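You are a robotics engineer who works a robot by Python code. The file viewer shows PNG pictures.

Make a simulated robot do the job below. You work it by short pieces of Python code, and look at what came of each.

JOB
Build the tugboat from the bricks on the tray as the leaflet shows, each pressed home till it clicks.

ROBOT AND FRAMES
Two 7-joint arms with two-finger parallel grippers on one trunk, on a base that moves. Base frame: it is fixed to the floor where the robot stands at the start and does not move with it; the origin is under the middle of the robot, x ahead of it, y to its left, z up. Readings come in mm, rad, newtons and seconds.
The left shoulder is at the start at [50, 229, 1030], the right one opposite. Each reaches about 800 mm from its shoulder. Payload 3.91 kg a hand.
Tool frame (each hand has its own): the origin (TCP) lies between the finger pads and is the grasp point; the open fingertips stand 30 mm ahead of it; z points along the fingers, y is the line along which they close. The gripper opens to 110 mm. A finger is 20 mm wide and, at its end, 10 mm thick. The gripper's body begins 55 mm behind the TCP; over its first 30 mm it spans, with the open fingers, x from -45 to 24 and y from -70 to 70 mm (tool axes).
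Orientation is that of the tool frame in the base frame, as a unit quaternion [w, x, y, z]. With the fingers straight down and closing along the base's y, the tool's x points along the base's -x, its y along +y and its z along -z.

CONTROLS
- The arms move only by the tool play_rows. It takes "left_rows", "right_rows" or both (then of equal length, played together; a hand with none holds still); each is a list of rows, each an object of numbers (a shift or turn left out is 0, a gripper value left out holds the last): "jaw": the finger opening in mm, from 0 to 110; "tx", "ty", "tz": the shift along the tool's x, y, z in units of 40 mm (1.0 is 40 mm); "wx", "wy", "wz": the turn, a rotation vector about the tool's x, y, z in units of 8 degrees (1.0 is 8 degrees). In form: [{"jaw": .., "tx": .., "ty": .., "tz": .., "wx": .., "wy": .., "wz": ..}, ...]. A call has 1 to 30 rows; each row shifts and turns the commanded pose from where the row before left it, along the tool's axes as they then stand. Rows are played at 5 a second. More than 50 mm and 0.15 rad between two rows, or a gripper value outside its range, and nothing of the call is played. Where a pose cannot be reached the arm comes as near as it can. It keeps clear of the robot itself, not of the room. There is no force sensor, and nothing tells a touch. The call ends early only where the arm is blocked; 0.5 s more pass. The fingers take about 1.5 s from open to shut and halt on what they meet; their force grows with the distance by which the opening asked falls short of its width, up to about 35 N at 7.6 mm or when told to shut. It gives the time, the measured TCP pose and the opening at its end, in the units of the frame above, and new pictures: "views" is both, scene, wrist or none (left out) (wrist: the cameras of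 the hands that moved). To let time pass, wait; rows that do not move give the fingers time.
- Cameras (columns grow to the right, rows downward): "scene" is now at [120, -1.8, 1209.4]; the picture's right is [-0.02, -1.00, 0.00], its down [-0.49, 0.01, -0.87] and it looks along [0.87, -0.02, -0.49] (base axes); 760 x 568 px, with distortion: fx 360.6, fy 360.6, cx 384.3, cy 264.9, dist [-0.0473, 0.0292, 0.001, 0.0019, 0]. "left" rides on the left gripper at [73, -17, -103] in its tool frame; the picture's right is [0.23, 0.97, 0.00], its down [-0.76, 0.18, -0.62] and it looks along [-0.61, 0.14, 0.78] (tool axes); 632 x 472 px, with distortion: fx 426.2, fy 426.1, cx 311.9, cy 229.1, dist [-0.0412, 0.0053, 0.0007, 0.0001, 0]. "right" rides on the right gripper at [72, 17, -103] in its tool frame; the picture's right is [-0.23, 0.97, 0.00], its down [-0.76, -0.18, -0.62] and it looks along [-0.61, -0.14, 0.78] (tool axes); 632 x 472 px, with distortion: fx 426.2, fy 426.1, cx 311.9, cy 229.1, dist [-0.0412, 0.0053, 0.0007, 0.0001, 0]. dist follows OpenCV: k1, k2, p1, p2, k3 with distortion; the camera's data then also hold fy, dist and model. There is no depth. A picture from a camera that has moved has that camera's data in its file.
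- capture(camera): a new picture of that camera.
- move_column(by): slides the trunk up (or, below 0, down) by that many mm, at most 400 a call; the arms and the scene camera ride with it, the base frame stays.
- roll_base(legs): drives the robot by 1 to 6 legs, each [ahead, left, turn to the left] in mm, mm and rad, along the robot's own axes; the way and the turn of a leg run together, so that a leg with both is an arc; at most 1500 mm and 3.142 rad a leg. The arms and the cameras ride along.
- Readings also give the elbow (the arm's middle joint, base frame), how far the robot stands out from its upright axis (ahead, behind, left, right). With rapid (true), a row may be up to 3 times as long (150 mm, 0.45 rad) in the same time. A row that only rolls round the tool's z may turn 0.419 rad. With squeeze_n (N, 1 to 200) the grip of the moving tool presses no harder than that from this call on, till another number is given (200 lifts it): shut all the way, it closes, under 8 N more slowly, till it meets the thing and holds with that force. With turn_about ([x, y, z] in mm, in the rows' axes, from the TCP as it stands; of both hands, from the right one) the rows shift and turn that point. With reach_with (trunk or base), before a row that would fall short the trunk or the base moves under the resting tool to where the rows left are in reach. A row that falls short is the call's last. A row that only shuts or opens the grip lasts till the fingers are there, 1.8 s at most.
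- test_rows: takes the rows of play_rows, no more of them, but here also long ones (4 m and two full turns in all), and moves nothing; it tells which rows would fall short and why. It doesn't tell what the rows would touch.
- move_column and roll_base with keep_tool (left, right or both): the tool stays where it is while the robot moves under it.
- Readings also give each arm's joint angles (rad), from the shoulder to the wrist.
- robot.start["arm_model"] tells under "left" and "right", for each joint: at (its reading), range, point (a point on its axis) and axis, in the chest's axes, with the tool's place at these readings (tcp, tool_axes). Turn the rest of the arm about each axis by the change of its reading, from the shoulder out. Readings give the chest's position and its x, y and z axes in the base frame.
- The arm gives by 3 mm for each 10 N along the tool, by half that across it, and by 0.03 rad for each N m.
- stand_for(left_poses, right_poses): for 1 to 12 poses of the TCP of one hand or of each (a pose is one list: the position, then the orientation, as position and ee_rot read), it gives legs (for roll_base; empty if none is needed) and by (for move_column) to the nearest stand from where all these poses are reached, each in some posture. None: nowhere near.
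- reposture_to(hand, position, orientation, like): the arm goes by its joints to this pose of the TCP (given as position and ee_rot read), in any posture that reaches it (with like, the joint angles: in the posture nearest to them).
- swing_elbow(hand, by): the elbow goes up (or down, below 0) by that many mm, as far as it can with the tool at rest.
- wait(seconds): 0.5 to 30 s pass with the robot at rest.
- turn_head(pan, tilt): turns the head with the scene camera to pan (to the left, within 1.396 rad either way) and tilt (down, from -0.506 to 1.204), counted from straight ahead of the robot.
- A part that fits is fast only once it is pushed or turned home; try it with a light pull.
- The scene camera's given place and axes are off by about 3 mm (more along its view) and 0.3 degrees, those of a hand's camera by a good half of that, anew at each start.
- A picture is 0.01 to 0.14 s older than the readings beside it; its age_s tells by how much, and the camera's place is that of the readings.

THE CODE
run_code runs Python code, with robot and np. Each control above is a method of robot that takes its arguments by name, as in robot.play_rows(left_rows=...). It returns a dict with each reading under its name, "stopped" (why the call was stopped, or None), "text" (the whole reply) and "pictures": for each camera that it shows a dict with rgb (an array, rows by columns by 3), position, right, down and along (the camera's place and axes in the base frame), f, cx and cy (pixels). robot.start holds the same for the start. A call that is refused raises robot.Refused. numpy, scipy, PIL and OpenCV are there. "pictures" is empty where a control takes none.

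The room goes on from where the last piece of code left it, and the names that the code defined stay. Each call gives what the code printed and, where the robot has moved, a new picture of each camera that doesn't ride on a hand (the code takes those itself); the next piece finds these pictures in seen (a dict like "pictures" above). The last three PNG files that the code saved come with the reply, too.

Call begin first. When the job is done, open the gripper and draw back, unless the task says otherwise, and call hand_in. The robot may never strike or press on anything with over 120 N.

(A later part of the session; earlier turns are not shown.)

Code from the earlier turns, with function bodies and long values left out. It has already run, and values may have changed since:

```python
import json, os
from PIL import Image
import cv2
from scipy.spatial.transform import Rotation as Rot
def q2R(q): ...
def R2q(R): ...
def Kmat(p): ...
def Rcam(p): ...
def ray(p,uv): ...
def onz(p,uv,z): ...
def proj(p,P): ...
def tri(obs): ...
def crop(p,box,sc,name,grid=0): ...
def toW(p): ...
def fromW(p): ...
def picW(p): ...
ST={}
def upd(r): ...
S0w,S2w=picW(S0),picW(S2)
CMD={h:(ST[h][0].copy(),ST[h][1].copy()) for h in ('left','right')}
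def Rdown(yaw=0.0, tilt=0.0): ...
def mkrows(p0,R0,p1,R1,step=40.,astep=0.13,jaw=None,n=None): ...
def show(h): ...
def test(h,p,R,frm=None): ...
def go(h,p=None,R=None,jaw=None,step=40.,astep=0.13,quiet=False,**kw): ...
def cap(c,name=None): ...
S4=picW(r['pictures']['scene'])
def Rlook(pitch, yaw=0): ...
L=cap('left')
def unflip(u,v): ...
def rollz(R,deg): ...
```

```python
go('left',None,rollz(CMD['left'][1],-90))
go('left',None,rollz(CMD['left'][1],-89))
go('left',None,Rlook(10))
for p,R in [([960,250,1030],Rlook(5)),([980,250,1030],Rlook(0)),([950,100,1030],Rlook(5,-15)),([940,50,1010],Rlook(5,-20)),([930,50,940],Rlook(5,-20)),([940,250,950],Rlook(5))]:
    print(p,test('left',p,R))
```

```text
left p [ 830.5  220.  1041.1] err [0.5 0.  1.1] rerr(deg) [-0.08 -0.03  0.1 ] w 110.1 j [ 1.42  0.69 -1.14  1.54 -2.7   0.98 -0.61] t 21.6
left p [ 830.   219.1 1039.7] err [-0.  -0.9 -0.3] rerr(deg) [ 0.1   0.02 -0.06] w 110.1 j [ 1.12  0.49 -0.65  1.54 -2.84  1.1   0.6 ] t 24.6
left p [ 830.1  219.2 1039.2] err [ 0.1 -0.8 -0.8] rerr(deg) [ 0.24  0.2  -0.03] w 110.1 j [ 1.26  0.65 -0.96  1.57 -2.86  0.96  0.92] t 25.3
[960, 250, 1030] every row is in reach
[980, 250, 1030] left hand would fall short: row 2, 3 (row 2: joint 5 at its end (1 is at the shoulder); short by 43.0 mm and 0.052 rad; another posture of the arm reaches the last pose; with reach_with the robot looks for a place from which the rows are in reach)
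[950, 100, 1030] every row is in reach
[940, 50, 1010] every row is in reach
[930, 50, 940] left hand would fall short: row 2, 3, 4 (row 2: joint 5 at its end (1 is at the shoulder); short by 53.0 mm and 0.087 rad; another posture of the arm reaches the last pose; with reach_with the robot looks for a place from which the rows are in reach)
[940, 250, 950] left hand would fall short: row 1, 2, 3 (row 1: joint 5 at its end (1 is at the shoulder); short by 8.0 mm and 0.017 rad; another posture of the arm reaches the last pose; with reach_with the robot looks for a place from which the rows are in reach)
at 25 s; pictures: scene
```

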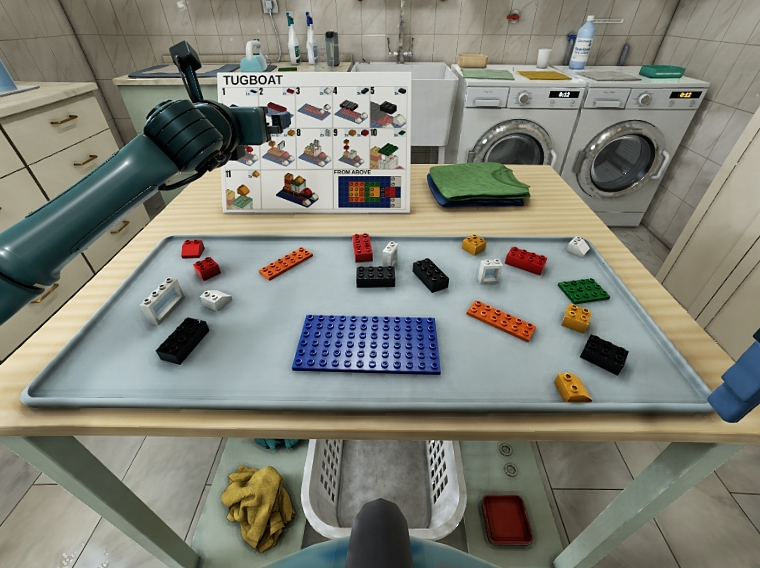

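```python
print(toW(ST['r']['left_elbow']))
LO=np.array([1098.1,357.5,1066.4]); LU=np.array([-0.002,-1,0.]); LV=-np.array([0.496,0,0.868])
def warp(p,O,U,V,box,sc,interp=cv2.INTER_CUBIC):
    u0,v0,u1,v1=box
    uu,vv=np.meshgrid(u0+(np.arange(int((u1-u0)*sc))+.5)/sc,v0+(np.arange(int((v1-v0)*sc))+.5)/sc)
    P=O+uu[...,None]*U+vv[...,None]*V
    m=proj(p,P.reshape(-1,3)).reshape(uu.shape+(2,)).astype(np.float32)
    return cv2.remap(p['rgb'],m[...,0],m[...,1],interp)
def sharpen(im,s=2,a=1.0):
    return cv2.addWeighted(im,1+a,cv2.GaussianBlur(im,(0,0),s),-a,0)
go('left',[950,220,1000],Rlook(10))
print(toW(ST['r']['left_elbow']))
L1=cap('left','a.png')
Image.fromarray(sharpen(warp(L1,LO,LU,LV,(0,0,412,300),3.5))).save('b.png')
```

```text
[431.85737629 401.9456388  962.5       ]
left p [951.2 219.6 999.6] err [ 1.2 -0.4 -0.4] rerr(deg) [ 0.08  0.02 -0.18] w 110.1 j [ 1.4   0.33 -1.1   0.78 -2.82  0.51  0.83] t 26.6
[480.67758232 312.13457331 987.9       ]
at 27 s; pictures: scene, a.png, b.png
```

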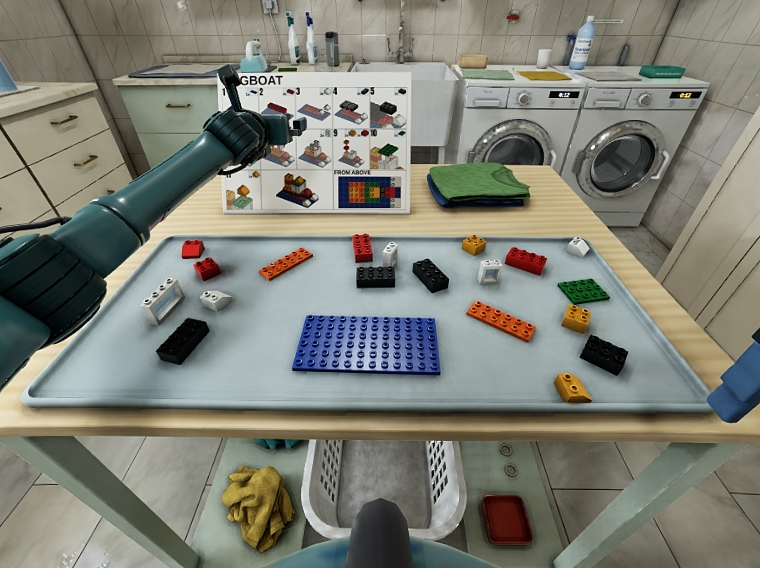

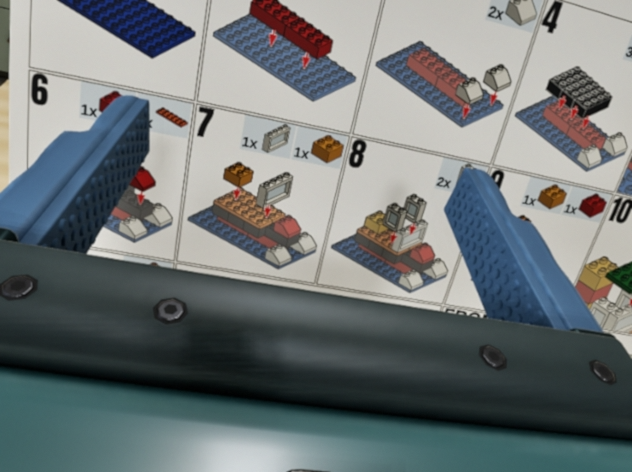

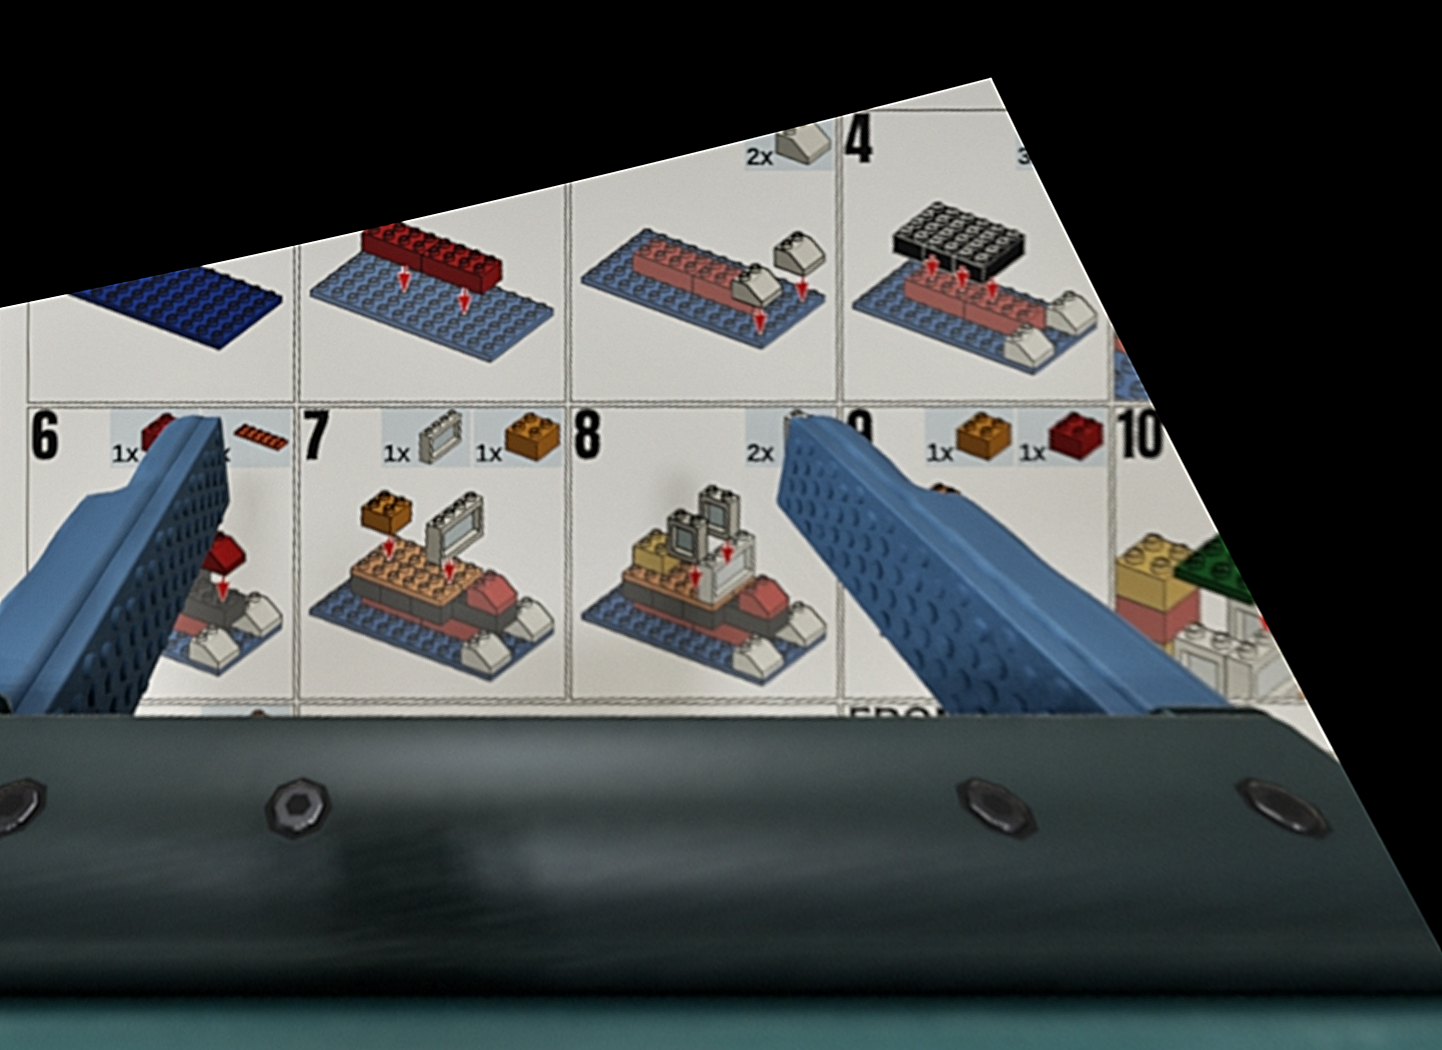

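```python
def goif(h,p,R,**kw):
    t=test(h,p,R)
    if 'every row' in t: return go(h,p,R,**kw)
    print('NOT REACHED',p,t); return False
goif('left',[960,250,1050],Rlook(10))
L2=cap('left')
Image.fromarray(sharpen(warp(L2,LO,LU,LV,(5,28,245,118),6),3)).save('a.png')
goif('left',[950,90,1050],Rlook(10,-12))
L3=cap('left')
Image.fromarray(sharpen(warp(L3,LO,LU,LV,(165,28,405,118),6),3)).save('b.png')
goif('left',[930,50,990],Rlook(15,-15))
L4=cap('left')
Image.fromarray(sharpen(warp(L4,LO,LU,LV,(165,112,405,205),6),3)).save('c.png')
```

```text
left p [ 961.8  251.4 1050.7] err [1.8 1.4 0.7] rerr(deg) [ 0.24  0.04 -0.19] w 110.1 j [ 1.53  0.32 -1.12  0.64 -2.54  0.47  0.58] t 27.4
left p [ 948.4   88.5 1051.5] err [-1.6 -1.5  1.5] rerr(deg) [ 0.22 -0.11  0.03] w 110.1 j [ 1.53  0.1  -1.12  0.62 -2.54  0.47  0.57] t 28.8
left p [930.2  49.3 992. ] err [ 0.2 -0.7  2. ] rerr(deg) [ 0.07 -0.14  0.02] w 110.1 j [ 1.46  0.11 -1.2   0.74 -2.57  0.52  0.68] t 29.8
at 30 s; pictures: scene, a.png, b.png, c.png
```

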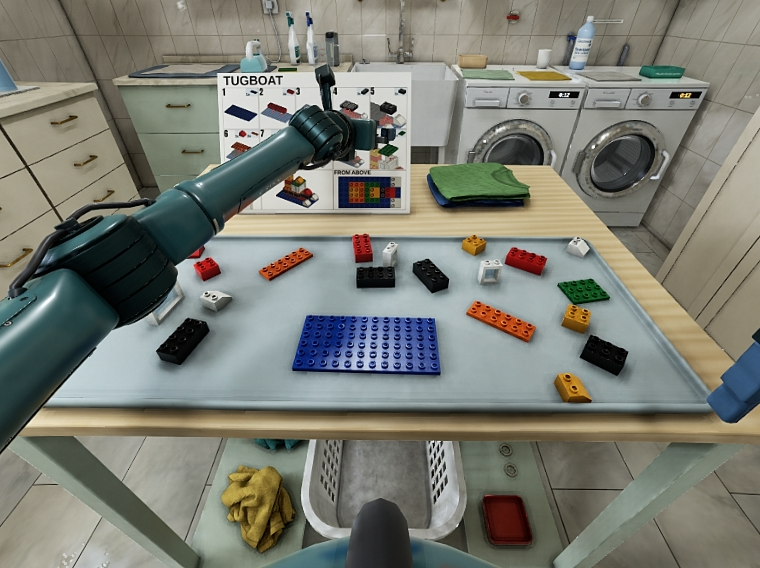

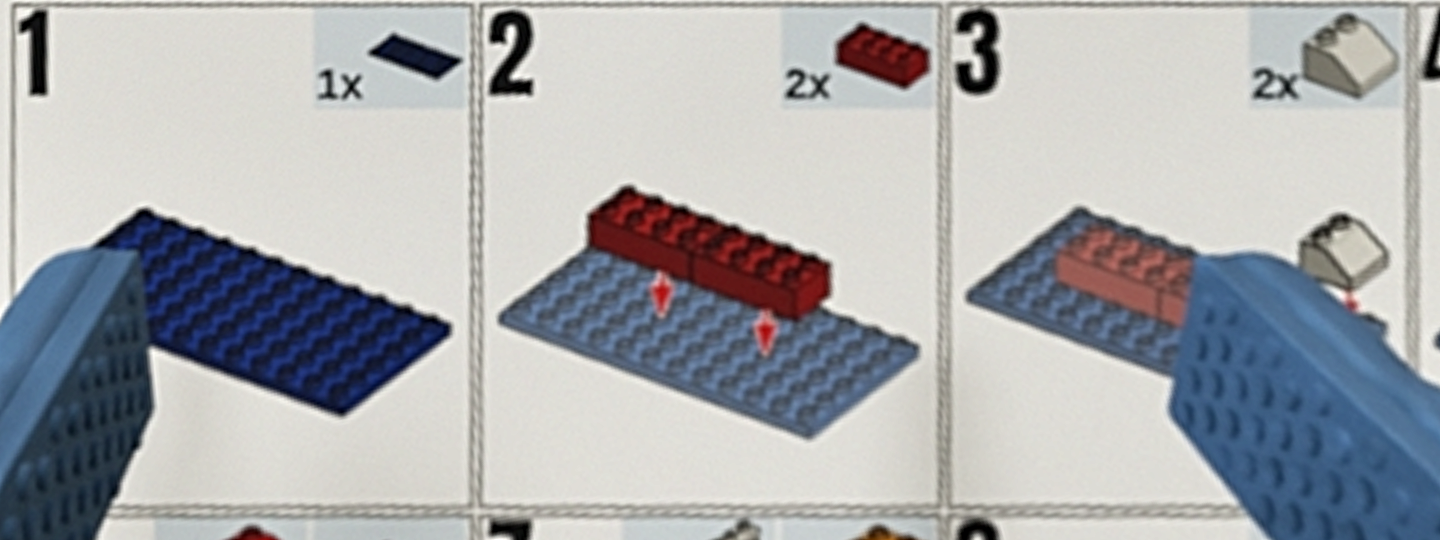

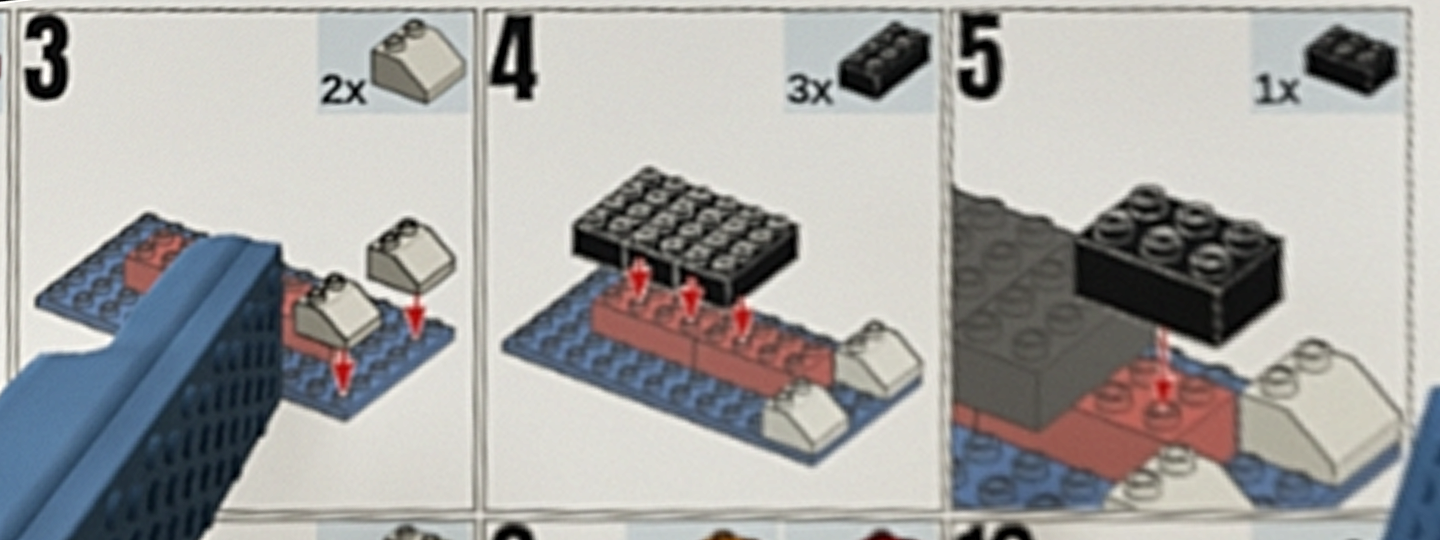

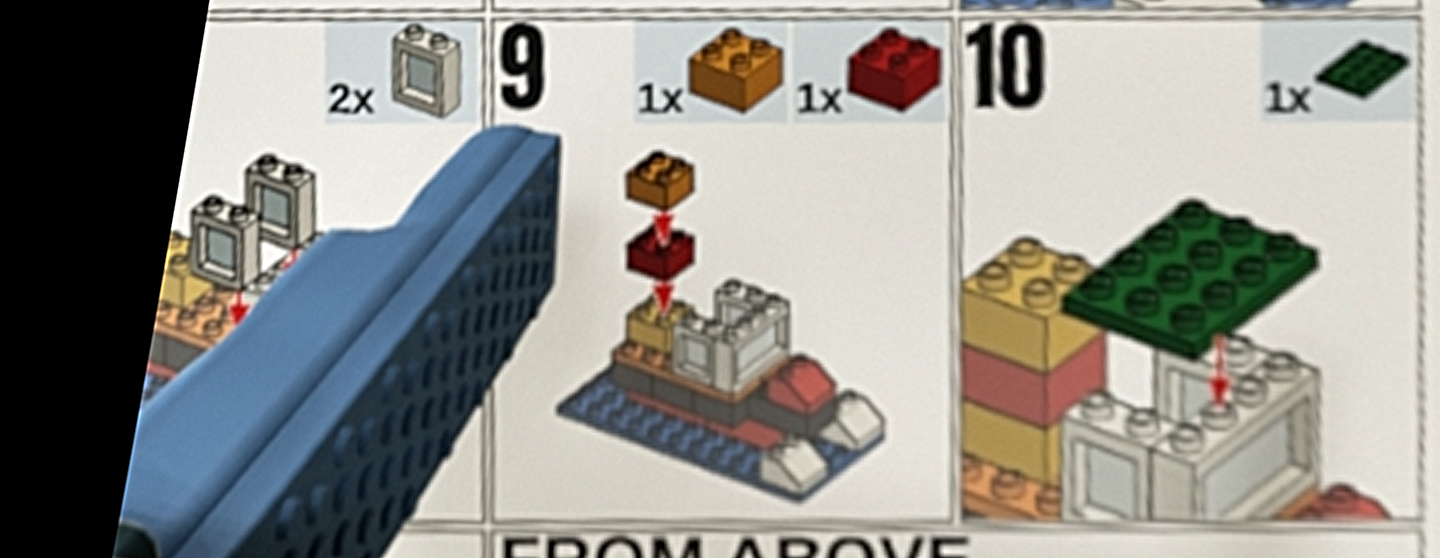

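```python
goif('left',[890,50,940],Rlook(28,-15))
L5=cap('left')
Image.fromarray(sharpen(warp(L5,LO,LU,LV,(230,198,410,300),7),3)).save('a.png')
goif('left',[890,230,940],Rlook(28,0))
L6=cap('left')
Image.fromarray(sharpen(warp(L6,LO,LU,LV,(5,198,245,300),6),3)).save('b.png')
goif('left',[940,280,1000],Rlook(15,0))
L7=cap('left')
Image.fromarray(sharpen(warp(L7,LO,LU,LV,(5,112,205,205),7),3)).save('c.png')
```

```text
left p [889.4  50.2 943.9] err [-0.6  0.2  3.9] rerr(deg) [-0.06 -0.03  0.12] w 110.1 j [ 1.41  0.2  -1.22  0.96 -2.46  0.78  0.65] t 30.7
left p [890.  231.1 941.3] err [0.  1.1 1.3] rerr(deg) [-0.22 -0.34  0.03] w 110.1 j [ 1.36  0.52 -1.16  1.13 -2.52  0.85  0.74] t 32.3
left p [ 939.4  279.4 1001.9] err [-0.6 -0.6  1.9] rerr(deg) [-0.16  0.17 -0.07] w 110.1 j [ 1.44  0.46 -1.12  0.84 -2.52  0.56  0.6 ] t 33.4
at 33 s; pictures: scene, a.png, b.png, c.png
```

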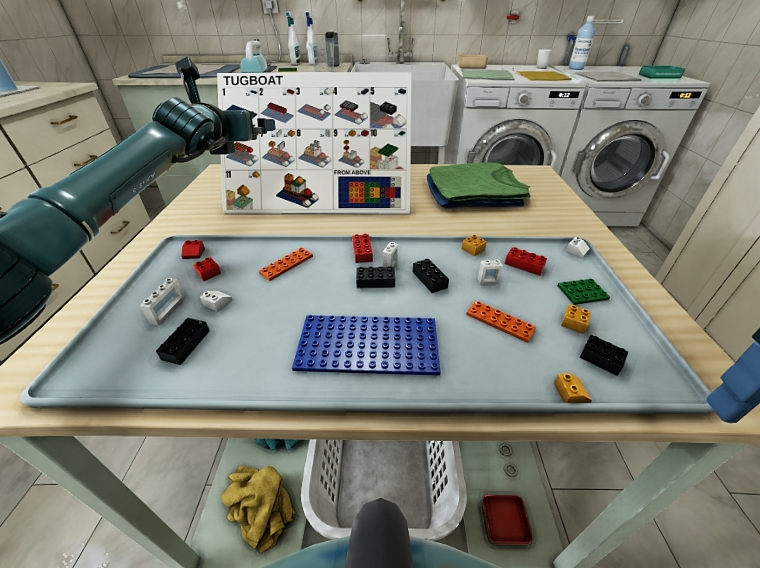

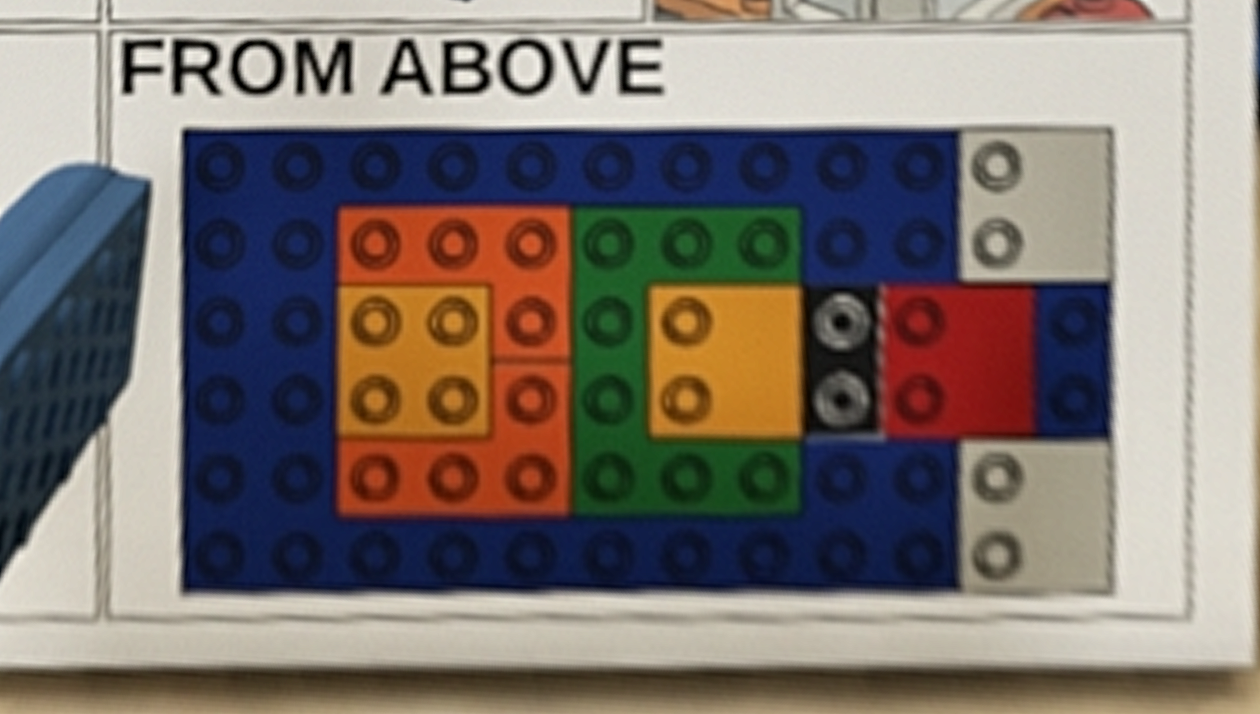

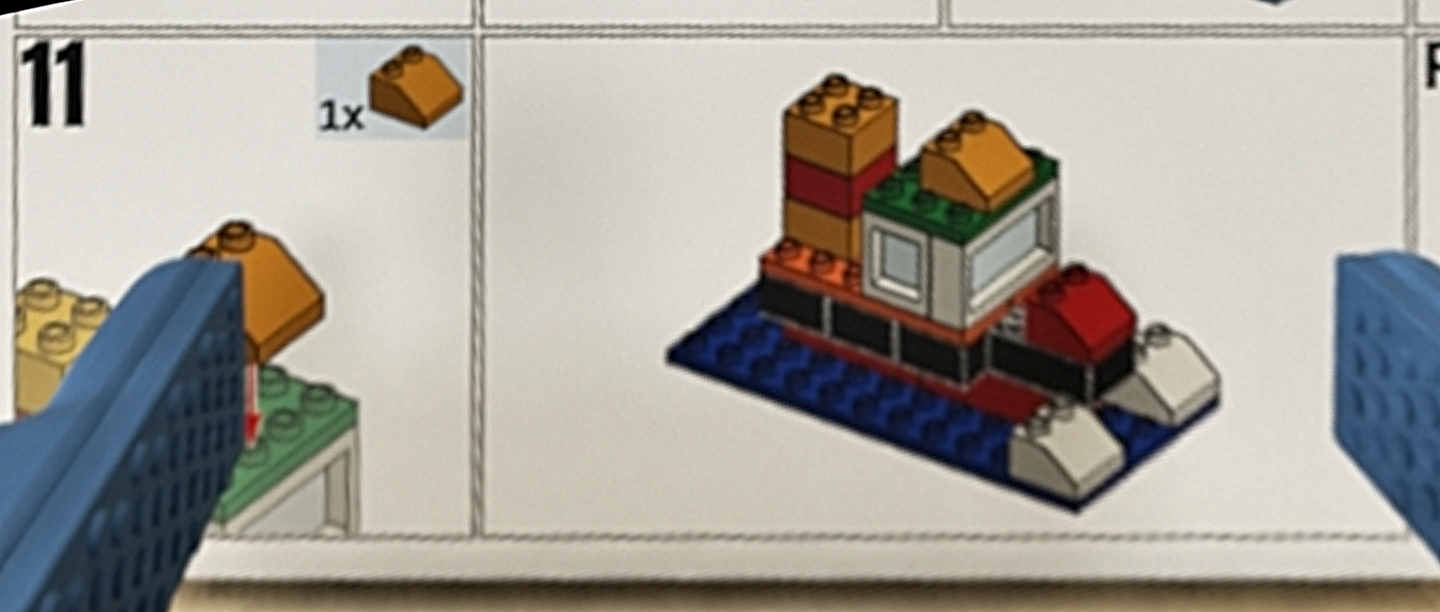

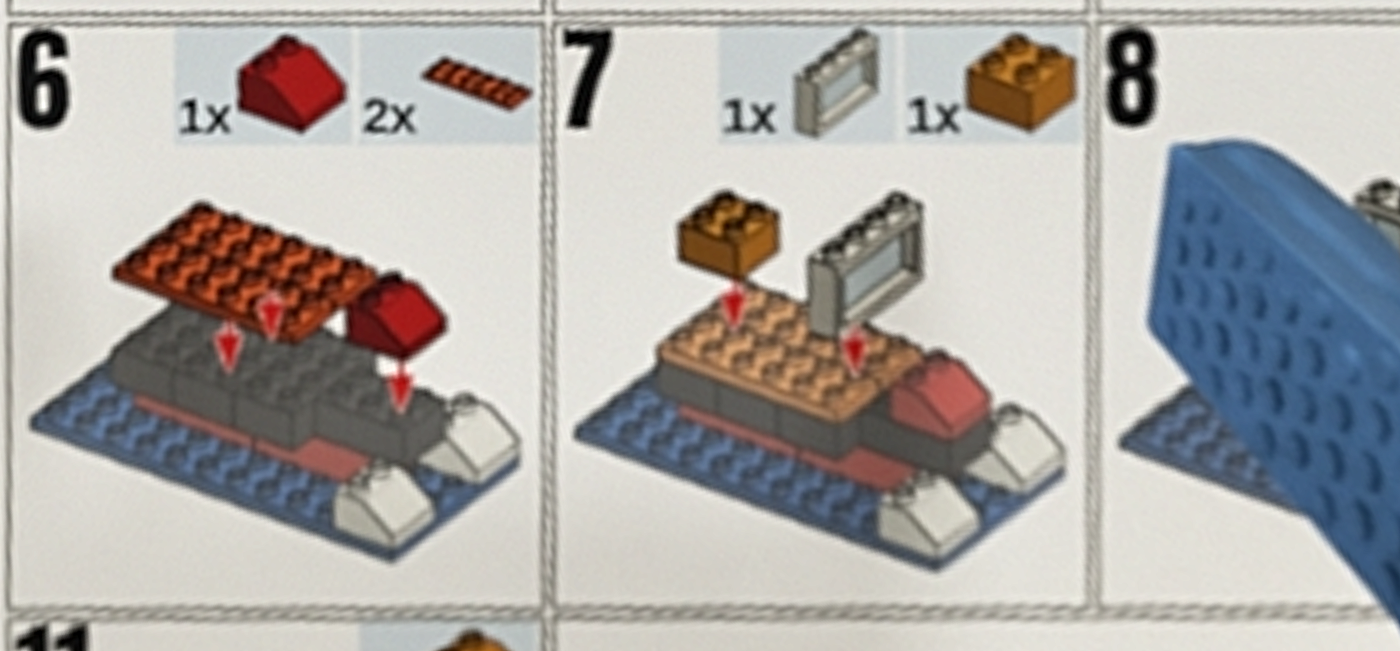

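```python
import time, pickle
print(os.cpu_count())
go('left',[780,250,1030],Rlook(25))
go('left',None,rollz(CMD['left'][1],90))
print(CMD['left'][1].round(2))
print(test('left',[600,120,950],Rdown(-90)))
print(test('left',[600,120,950],Rdown(90)))
print(test('left',[600,120,950],Rdown(0)))
```

```text
2
left p [ 779.6  250.5 1030. ] err [-0.4  0.5  0. ] rerr(deg) [ 0.05 -0.26  0.08] w 110.1 j [ 1.39  0.83 -1.07  1.71 -2.48  1.15  0.85] t 34.9
left p [ 779.6  250.7 1030.5] err [-0.4  0.7  0.5] rerr(deg) [0.17 0.08 0.08] w 110.1 j [ 1.66  0.88 -1.43  1.7  -2.39  1.04 -0.56] t 37.9
[[ 0.   -0.42  0.91]
 [-1.   -0.    0.  ]
 [ 0.   -0.91 -0.42]]
every row is in reach
every row is in reach
every row is in reach
at 38 s; pictures: scene
```

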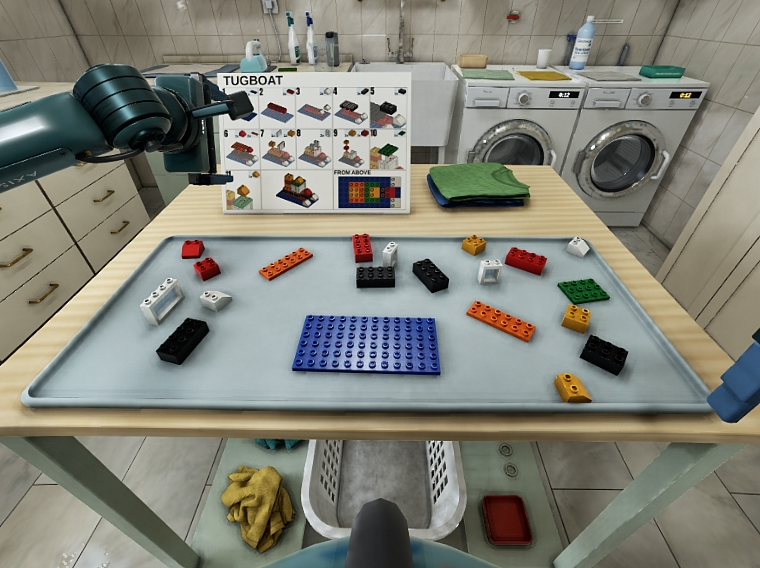

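```python
CAL={'left':[],'right':[]}
goif('left',[600,100,970],Rdown(45))
goif('left',[580,-30,940],Rdown(90))
p=cap('left'); CAL['left'].append(p); crop(p,(0,0,632,330),2,'a.png')
goif('left',[560,23,920],Rdown(0))
p=cap('left'); CAL['left'].append(p); crop(p,(0,0,632,330),2,'b.png')
for y in (-30,-60,-90): print(y,test('left',[580,70,930],Rdown(y)))
```

```text
left p [599.9 100.7 969.3] err [-0.1  0.7 -0.7] rerr(deg) [-0.18 -0.37 -0.2 ] w 110.1 j [ 1.82  0.49 -1.49  1.6  -1.35  1.76 -1.23] t 40.6
left p [577.7 -30.3 941.8] err [-2.3 -0.3  1.8] rerr(deg) [ 0.28 -0.21 -0.02] w 110.1 j [ 1.82  0.15 -1.56  1.46 -1.34  1.65 -0.25] t 42.4
left p [560.   22.6 921.1] err [-0.  -0.4  1.1] rerr(deg) [-0.34 -0.05 -0.12] w 110.1 j [ 1.72  0.33 -1.48  1.68 -1.42  1.68 -1.78] t 45.5
-30 every row is in reach
-60 every row is in reach
-90 left hand would fall short: row 6, 7 (row 6: joint 7 at its end (1 is at the shoulder); short by 5.0 mm and 0.175 rad; another posture of the arm reaches the last pose; with reach_with the robot looks for a place from which the rows are in reach)
at 45 s; pictures: scene, a.png, b.png
```

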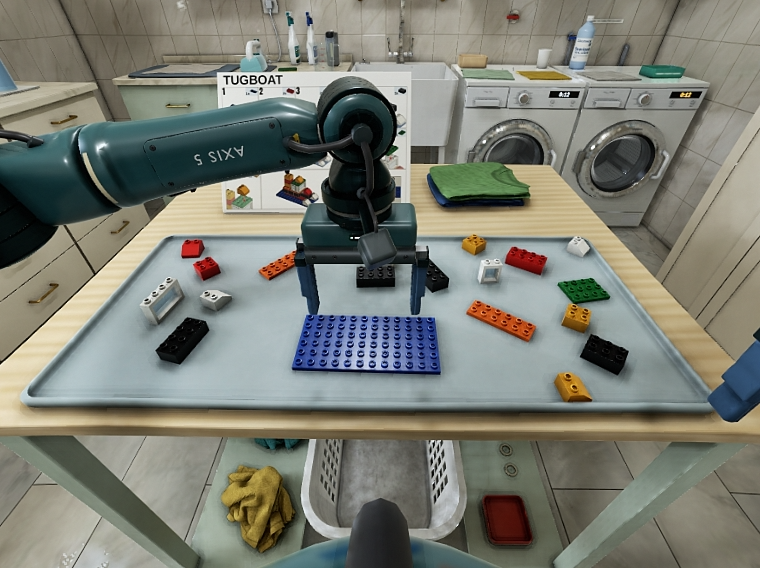

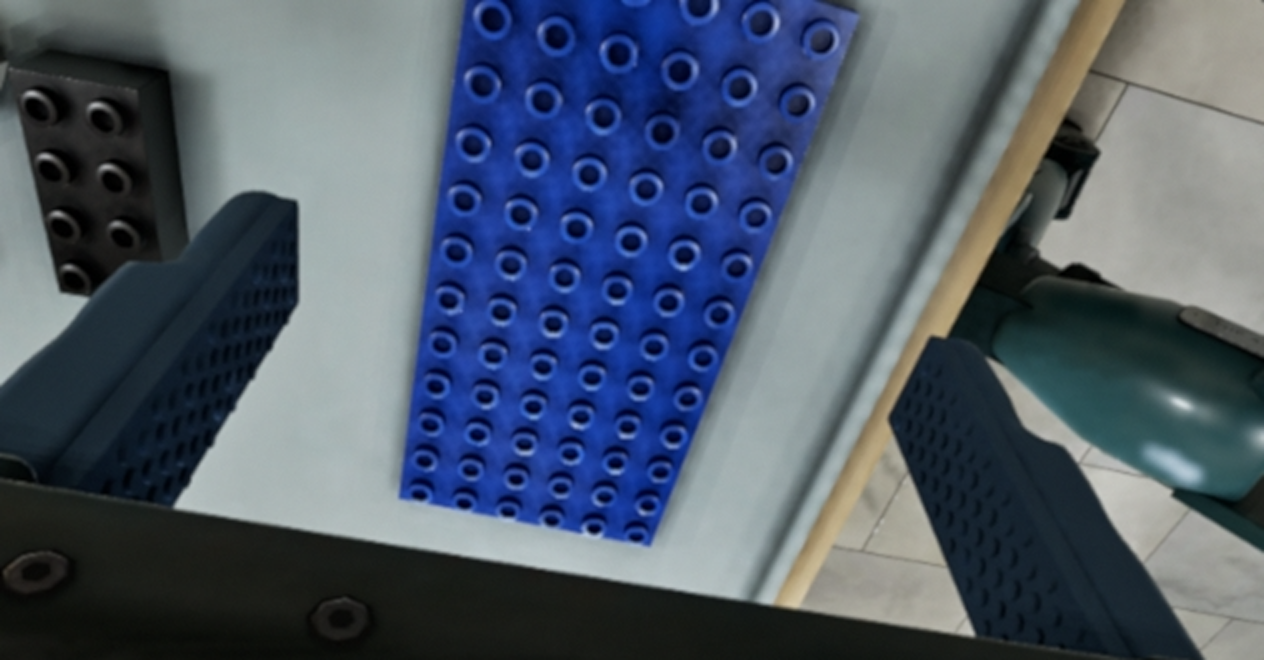

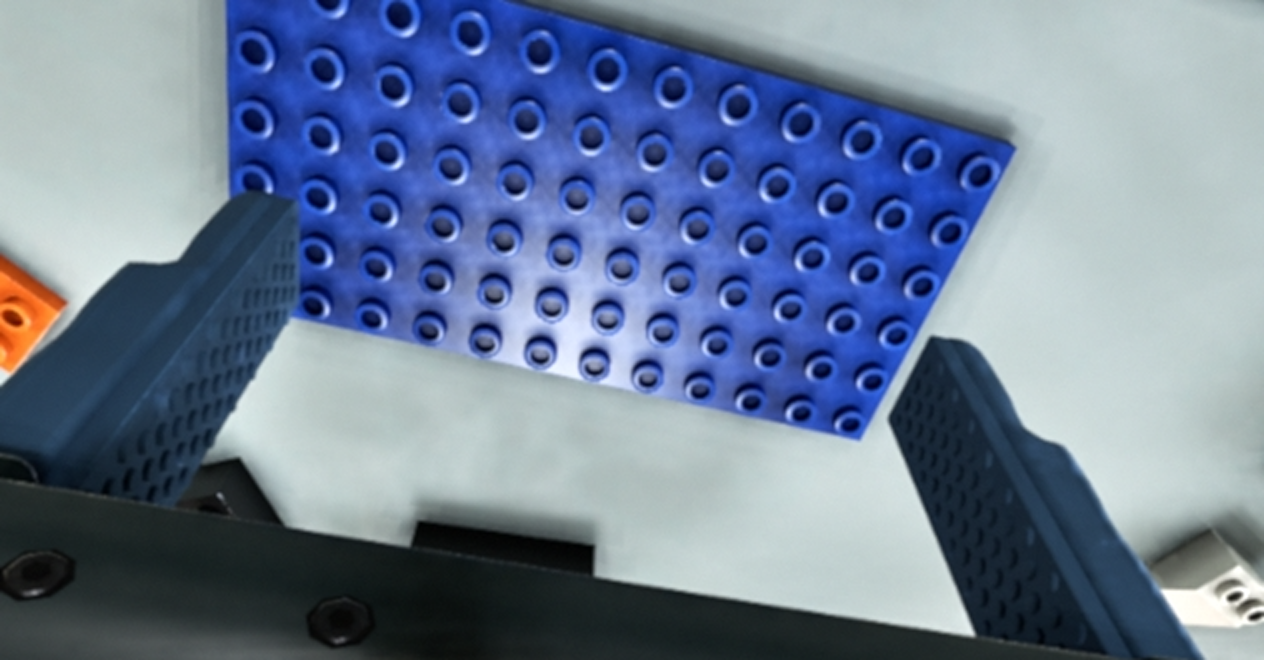

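```python
for P,R in [([570,40,875],Rdown(0)),([580,60,900],Rdown(-50)),([560,0,880],Rdown(50)),([580,-20,870],Rdown(90)),([580,50,870],Rdown(90)),([590,0,900],Rdown(130)),([600,20,920],Rdown(170))]:
    if goif('left',P,R): CAL['left'].append(cap('left'))
go('left',[560,200,950],Rdown(90))
go('left',[480,330,960],Rdown(45))
goif('right',[500,-200,950],Rdown(0))
for P,R in [([560,23,920],Rdown(0)),([570,10,875],Rdown(0)),([580,-20,900],Rdown(50)),([560,40,880],Rdown(-50)),([580,70,940],Rdown(-90)),([580,60,870],Rdown(-90)),([580,0,870],Rdown(-90)),([590,40,900],Rdown(-130)),([600,20,920],Rdown(-170))]:
    if goif('right',P,R): CAL['right'].append(cap('right'))
crop(CAL['right'][1],(0,0,632,330),2,'a.png')
crop(CAL['right'][5],(180,20,420,200),6,'b.png')
```

```text
left p [568.5  41.3 874.3] err [-1.5  1.3 -0.7] rerr(deg) [-0.24  0.08  0.01] w 110.1 j [ 1.64  0.39 -1.54  1.72 -1.5   1.62 -1.81] t 46.4
left p [580.3  58.4 901.3] err [ 0.3 -1.6  1.3] rerr(deg) [-0.08  0.14  0.07] w 110.1 j [ 1.65  0.43 -1.49  1.69 -1.48  1.67 -2.74] t 48.3
left p [5.606e+02 8.000e-01 8.807e+02] err [0.6 0.8 0.7] rerr(deg) [ 0.03 -0.25  0.28] w 110.1 j [ 1.67  0.27 -1.56  1.66 -1.47  1.6  -0.87] t 51.6
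left p [578.9 -19.6 870.7] err [-1.1  0.4  0.7] rerr(deg) [-0.09  0.07  0.05] w 110.1 j [ 1.66  0.19 -1.59  1.53 -1.48  1.57 -0.23] t 53.1
left p [579.5  51.  872.5] err [-0.5  1.   2.5] rerr(deg) [-0.23 -0.12 -0.27] w 110.1 j [ 1.66  0.41 -1.59  1.69 -1.48  1.58 -0.29] t 54.0
left p [5.906e+02 7.000e-01 9.018e+02] err [0.6 0.7 1.8] rerr(deg) [-0.08  0.14  0.07] w 110.1 j [ 1.72  0.24 -1.57  1.52 -1.42  1.62  0.41] t 55.5
left p [599.9  20.8 922.2] err [-0.1  0.8  2.2] rerr(deg) [-0.22 -0.24  0.21] w 110.1 j [ 1.79  0.28 -1.6   1.51 -1.36  1.61  1.05] t 57.0
left p [557.1 200.2 951.5] err [-2.9  0.2  1.5] rerr(deg) [-0.14 -0.18 -0.11] w 110.1 j [ 1.78  0.85 -1.47  1.88 -1.36  1.76 -0.51] t 59.6
left p [479.2 329.4 959.2] err [-0.8 -0.6 -0.8] rerr(deg) [-0.22  0.14  0.05] w 110.1 j [ 1.75  1.34 -1.35  2.12 -1.31  1.88 -1.52] t 61.5
right p [ 499.9 -198.8  949.3] err [-0.1  1.2 -0.7] rerr(deg) [-0.02  0.11  0.12] w 109.8 j [ 1.79  0.93 -1.44  2.11 -1.29  1.76 -1.93] t 63.0
right p [559.1  21.8 917.4] err [-0.9 -1.2 -2.6] rerr(deg) [-0.13  0.1   0.01] w 109.8 j [ 1.74  0.19 -1.52  1.58 -1.4   1.65 -1.74] t 64.7
right p [568.3   8.6 873.5] err [-1.7 -1.4 -1.5] rerr(deg) [0.11 0.02 0.01] w 109.8 j [ 1.67  0.23 -1.57  1.6  -1.48  1.59 -1.78] t 65.6
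right p [580.2 -19.4 899.1] err [ 0.2  0.6 -0.9] rerr(deg) [-0.16  0.03  0.02] w 109.8 j [ 1.68  0.3  -1.51  1.61 -1.46  1.66 -2.7 ] t 67.5
right p [560.   40.  879.7] err [ 0.  -0.  -0.3] rerr(deg) [-0.22  0.07 -0.03] w 109.8 j [ 1.69  0.14 -1.6   1.55 -1.45  1.57 -0.86] t 70.6
right p [579.8  69.8 938.3] err [-0.2 -0.2 -1.7] rerr(deg) [-0.41  0.02 -0.11] w 109.8 j [ 1.8   0.02 -1.56  1.33 -1.36  1.65 -0.25] t 72.2
right p [579.3  60.2 868.4] err [-0.7  0.2 -1.6] rerr(deg) [-0.25  0.05  0.05] w 109.8 j [ 1.69  0.06 -1.64  1.41 -1.45  1.53 -0.22] t 73.1
right p [579.5  -1.2 868.9] err [-0.5 -1.2 -1.1] rerr(deg) [-0.16 -0.02  0.05] w 109.8 j [ 1.69  0.25 -1.64  1.58 -1.46  1.53 -0.24] t 74.0
right p [589.9  40.5 898.7] err [-0.1  0.5 -1.3] rerr(deg) [0.03 0.16 0.02] w 109.8 j [ 1.76  0.11 -1.64  1.41 -1.37  1.55  0.42] t 75.7
right p [598.9  19.7 919. ] err [-1.1 -0.3 -1. ] rerr(deg) [-0.16  0.2  -0.09] w 109.8 j [ 1.82  0.16 -1.66  1.41 -1.32  1.56  1.07] t 77.3
at 77 s; pictures: scene, a.png, b.png
```

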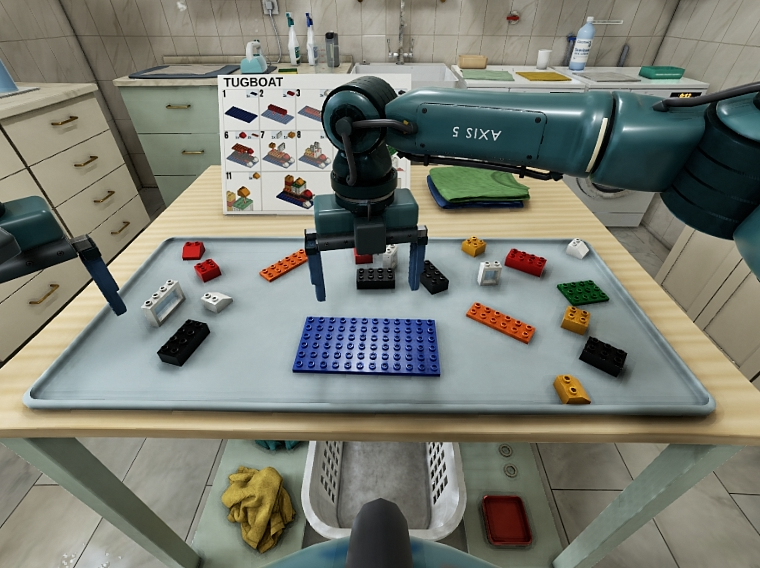

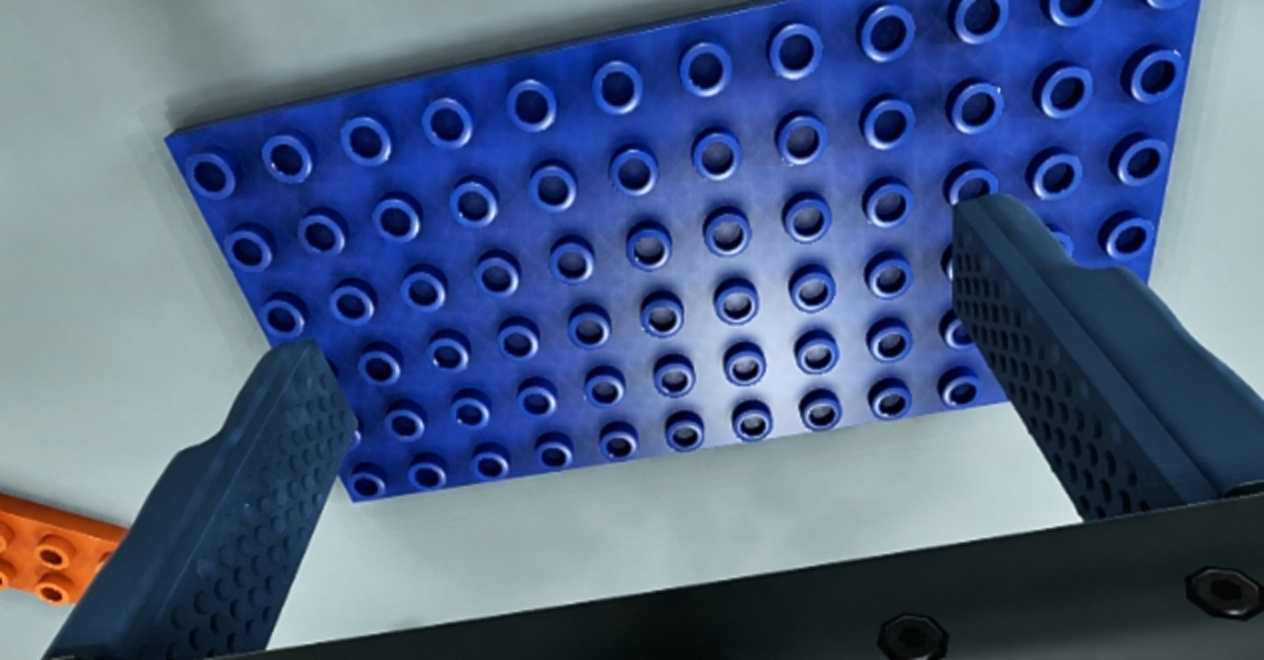

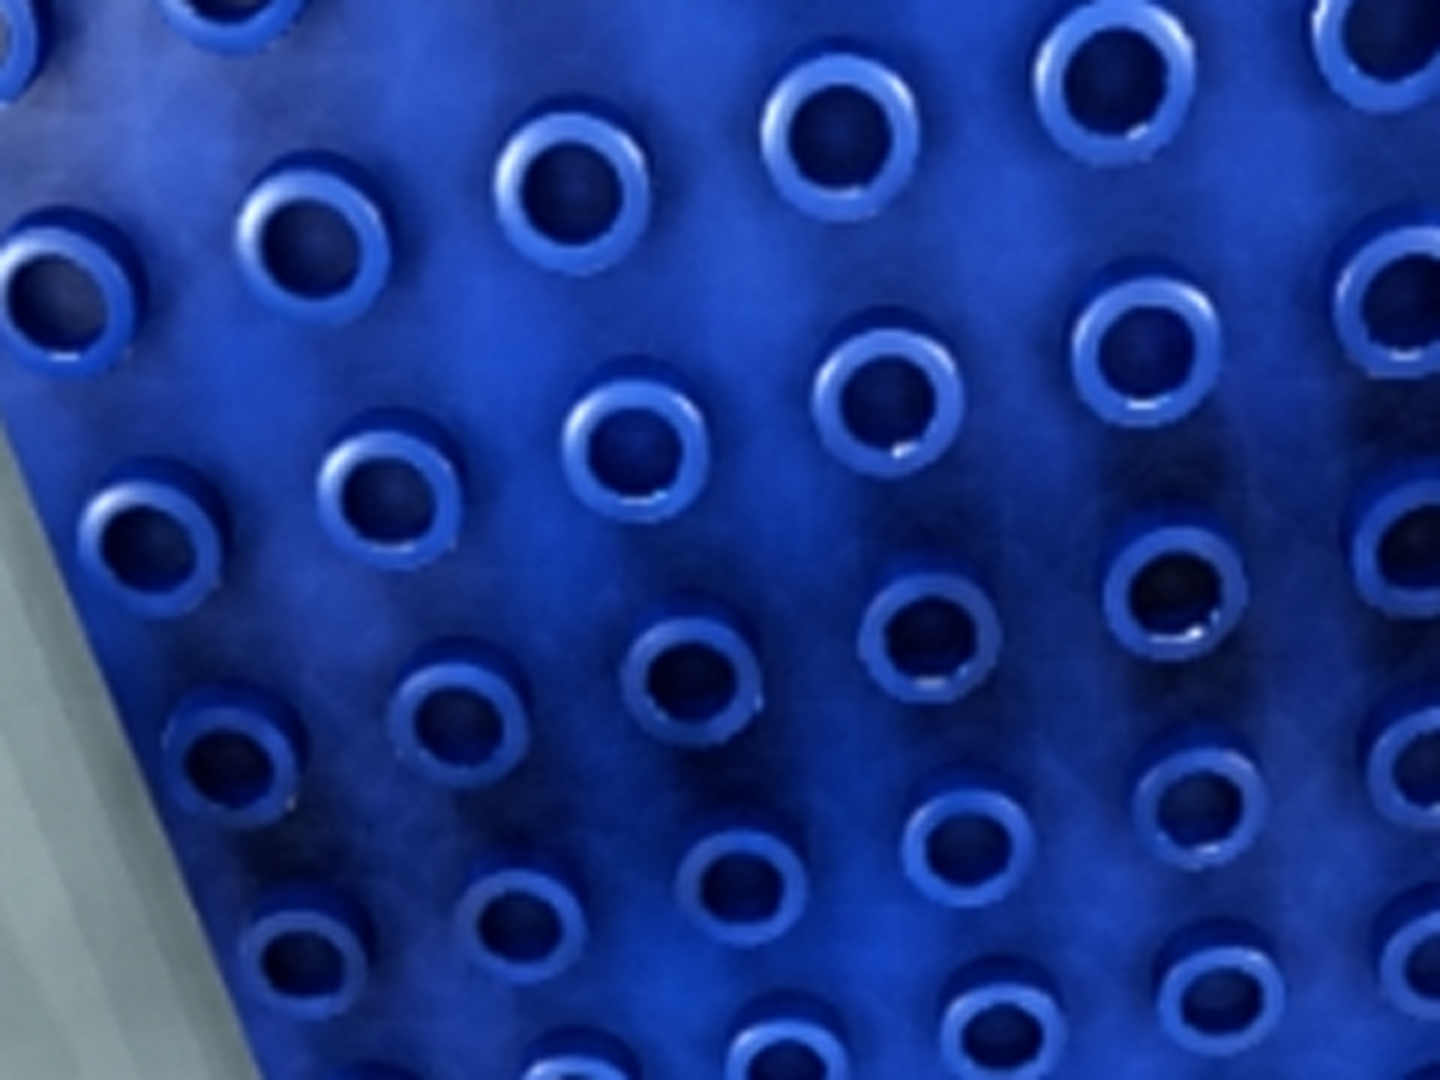

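```python
from scipy.optimize import least_squares
def T_(R,p):
    T=np.eye(4);T[:3,:3]=R;T[:3,3]=p;return T
def ap(T,P): return np.asarray(P,float)@T[:3,:3].T+T[:3,3]
def Tv(v): return T_(Rot.from_rotvec(v[3:6]).as_matrix(),v[:3])
def vT(T): return np.r_[T[:3,3],Rot.from_matrix(T[:3,:3]).as_rotvec()]
def Tz(x,y,z,yaw=0): return T_(Rot.from_euler('z',yaw,degrees=True).as_matrix(),[x,y,z])
inv=np.linalg.inv
def Tcam(p): return T_(Rcam(p),p['position'])
def withT(p,T):
    q=dict(p);q['position']=T[:3,3].copy();q['right']=T[:3,0].copy();q['down']=T[:3,1].copy();q['along']=T[:3,2].copy();return q
def fmt(T):
    e=Rot.from_matrix(T[:3,:3]).as_euler('xyz',degrees=True)
    return 'xyz %s rpy %s'%(np.round(T[:3,3],2).tolist(),np.round(e,2).tolist())
PIT=16.
RI,RO=3.0,4.7
def ringtpl(sc,half=6.0):
    n=int(half*sc); g=np.arange(-n,n+1)/sc; r=np.hypot(*np.meshgrid(g,g))
    sg=lambda x:1/(1+np.exp(-x/0.18))
    ring=sg(r-RI)*sg(RO-r); inner=sg(RI-r)*sg(r-1.9); outer=sg(r-RO)*sg(5.7-r)
    t=ring/ring.sum()-0.6*inner/inner.sum()-0.4*outer/outer.sum()
    return t.astype(np.float32),((r<5.8)&(r>1.7)).astype(np.float32)
def lum(p):
    if 'lum' not in p:
        a=p['rgb'].astype(np.float32); p['lum']=np.log(a.mean(2)+12).astype(np.float32)
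    return p['lum']
def findstuds(p,T,C,search=3.,sc=5,mask=None):
    # T: frame (studs up along its z); C: stud-top centres in that frame. gives image points, scores
    tpl,m=ringtpl(sc); n=tpl.shape[0]//2; ns=int(search*sc); g=np.arange(-n-ns,n+ns+1)/sc
    gx,gy=np.meshgrid(g,g); out=[]; im=lum(p);H,Wd=im.shape
    for c in C:
        P=np.c_[c[0]+gx.ravel(),c[1]+gy.ravel(),np.full(gx.size,c[2])]
        uv0=proj(p,ap(T,[c]))[0]
        ringp=proj(p,ap(T,[[c[0]+5*np.cos(a),c[1]+5*np.sin(a),c[2]] for a in np.arange(8)*np.pi/4]))
        if (ap(inv(Tcam(p))@T,[c])[0,2]<20) or ringp[:,0].min()<0 or ringp[:,1].min()<0 or ringp[:,0].max()>Wd-1 or ringp[:,1].max()>H-1 or (mask is not None and mask[ringp[:,1].astype(int),ringp[:,0].astype(int)].any()):
            out.append((uv0[0],uv0[1],-1,0,0));continue
        uv=proj(p,ap(T,P)).reshape(gx.shape+(2,)).astype(np.float32)
        w=cv2.remap(im,uv[...,0],uv[...,1],cv2.INTER_CUBIC,borderMode=cv2.BORDER_REPLICATE)
        cc=cv2.matchTemplate(w,tpl,cv2.TM_CCORR)
        iy,ix=np.unravel_index(cc.argmax(),cc.shape)
        if min(iy,ix)==0 or max(iy,ix)==2*ns: out.append((uv0[0],uv0[1],0,0,0));continue
        pk=lambda a,b,c_:0.5*(a-c_)/(a-2*b+c_)
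        dx=(ix-ns+pk(*cc[iy,ix-1:ix+2]))/sc; dy=(iy-ns+pk(*cc[iy-1:iy+2,ix]))/sc
        ww=w[iy:iy+2*n+1,ix:ix+2*n+1][m>0]; tt=tpl[m>0]
        ncc=np.corrcoef(ww,tt)[0,1]
        q=proj(p,ap(T,[[c[0]+dx,c[1]+dy,c[2]]]))[0]
        out.append((q[0],q[1],ncc,dx,dy))
    return np.array(out)
# plate frame: origin at centre of its top face, x along its length towards the bow (work -y), y away from robot (work +x)
SH=3.6
PC=np.array([[(i-5.5)*PIT,(j-2.5)*PIT,SH] for i in range(12) for j in range(6)])
def fitT(p,T,C,uv,loss=0.4):
    f=lambda v:(proj(p,ap(T@Tv(v),C))-uv).ravel()
    o=least_squares(f,np.zeros(6),loss='soft_l1',f_scale=loss,x_scale=[1,1,1,.01,.01,.01])
    return T@Tv(o.x),o.fun.reshape(-1,2)
def fitplate(p,T,C=PC,mask=None,s0=5.):
    for se in (s0,2.,1.2):
        o=findstuds(p,T,C,se,mask=mask); k=o[:,2]>0.45
        T,res=fitT(p,T,C[k],o[k,:2])
    return T,res,C[k],o[k,:2]
p=CAL['right'][1]
print(onz(p,[(82,69),(176,250)],810))
TP=Tz(582,23,810,-91)
for h in CAL:
    for p in CAL[h]:
        T,res,C,uv=fitplate(p,TP,s0=7.)
        p['fit']=(T,C,uv)
        print(h,fmt(T),len(C),res.std().round(2))
```

```text
[[530.21382443 -74.661703   810.        ]
 [626.7937364  -77.8277898  810.        ]]
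left xyz [580.3, 20.91, 810.59] rpy [0.09, -0.13, -91.69] 64 0.09
left xyz [579.42, 20.2, 811.27] rpy [-0.07, -0.2, -91.66] 55 0.12
left xyz [580.32, 18.22, 810.93] rpy [0.17, -0.27, -91.61] 50 0.14
left xyz [578.76, 19.19, 810.33] rpy [-0.13, -0.19, -91.7] 56 0.1
left xyz [581.08, 21.22, 810.81] rpy [0.14, 0.05, -91.67] 55 0.09
left xyz [581.11, 20.73, 810.36] rpy [0.13, -0.12, -91.6] 49 0.1
left xyz [579.96, 21.08, 810.66] rpy [0.12, -0.21, -91.63] 40 0.1
left xyz [578.95, 20.49, 811.83] rpy [-0.03, -0.08, -91.45] 50 0.11
left xyz [578.47, 21.7, 811.81] rpy [0.02, 0.16, -91.57] 52 0.13
right xyz [578.86, 21.56, 814.95] rpy [-0.01, 0.13, -91.76] 57 0.09
right xyz [580.16, 21.36, 814.27] rpy [0.02, 0.03, -91.83] 49 0.1
right xyz [578.36, 21.53, 814.57] rpy [-0.15, 0.11, -91.87] 53 0.07
right xyz [579.71, 21.16, 814.97] rpy [-0.0, 0.07, -91.86] 57 0.07
right xyz [579.38, 18.74, 814.76] rpy [0.13, 0.05, -91.8] 65 0.07
right xyz [579.69, 21.36, 815.13] rpy [0.1, 0.03, -91.74] 51 0.08
right xyz [579.78, 20.9, 813.92] rpy [0.2, 0.07, -91.75] 44 0.08
right xyz [577.78, 19.13, 815.13] rpy [0.16, 0.02, -91.71] 52 0.06
right xyz [578.05, 21.54, 815.54] rpy [-0.05, -0.08, -91.82] 54 0.1
at 77 s; pictures: none, as the robot has not moved
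```

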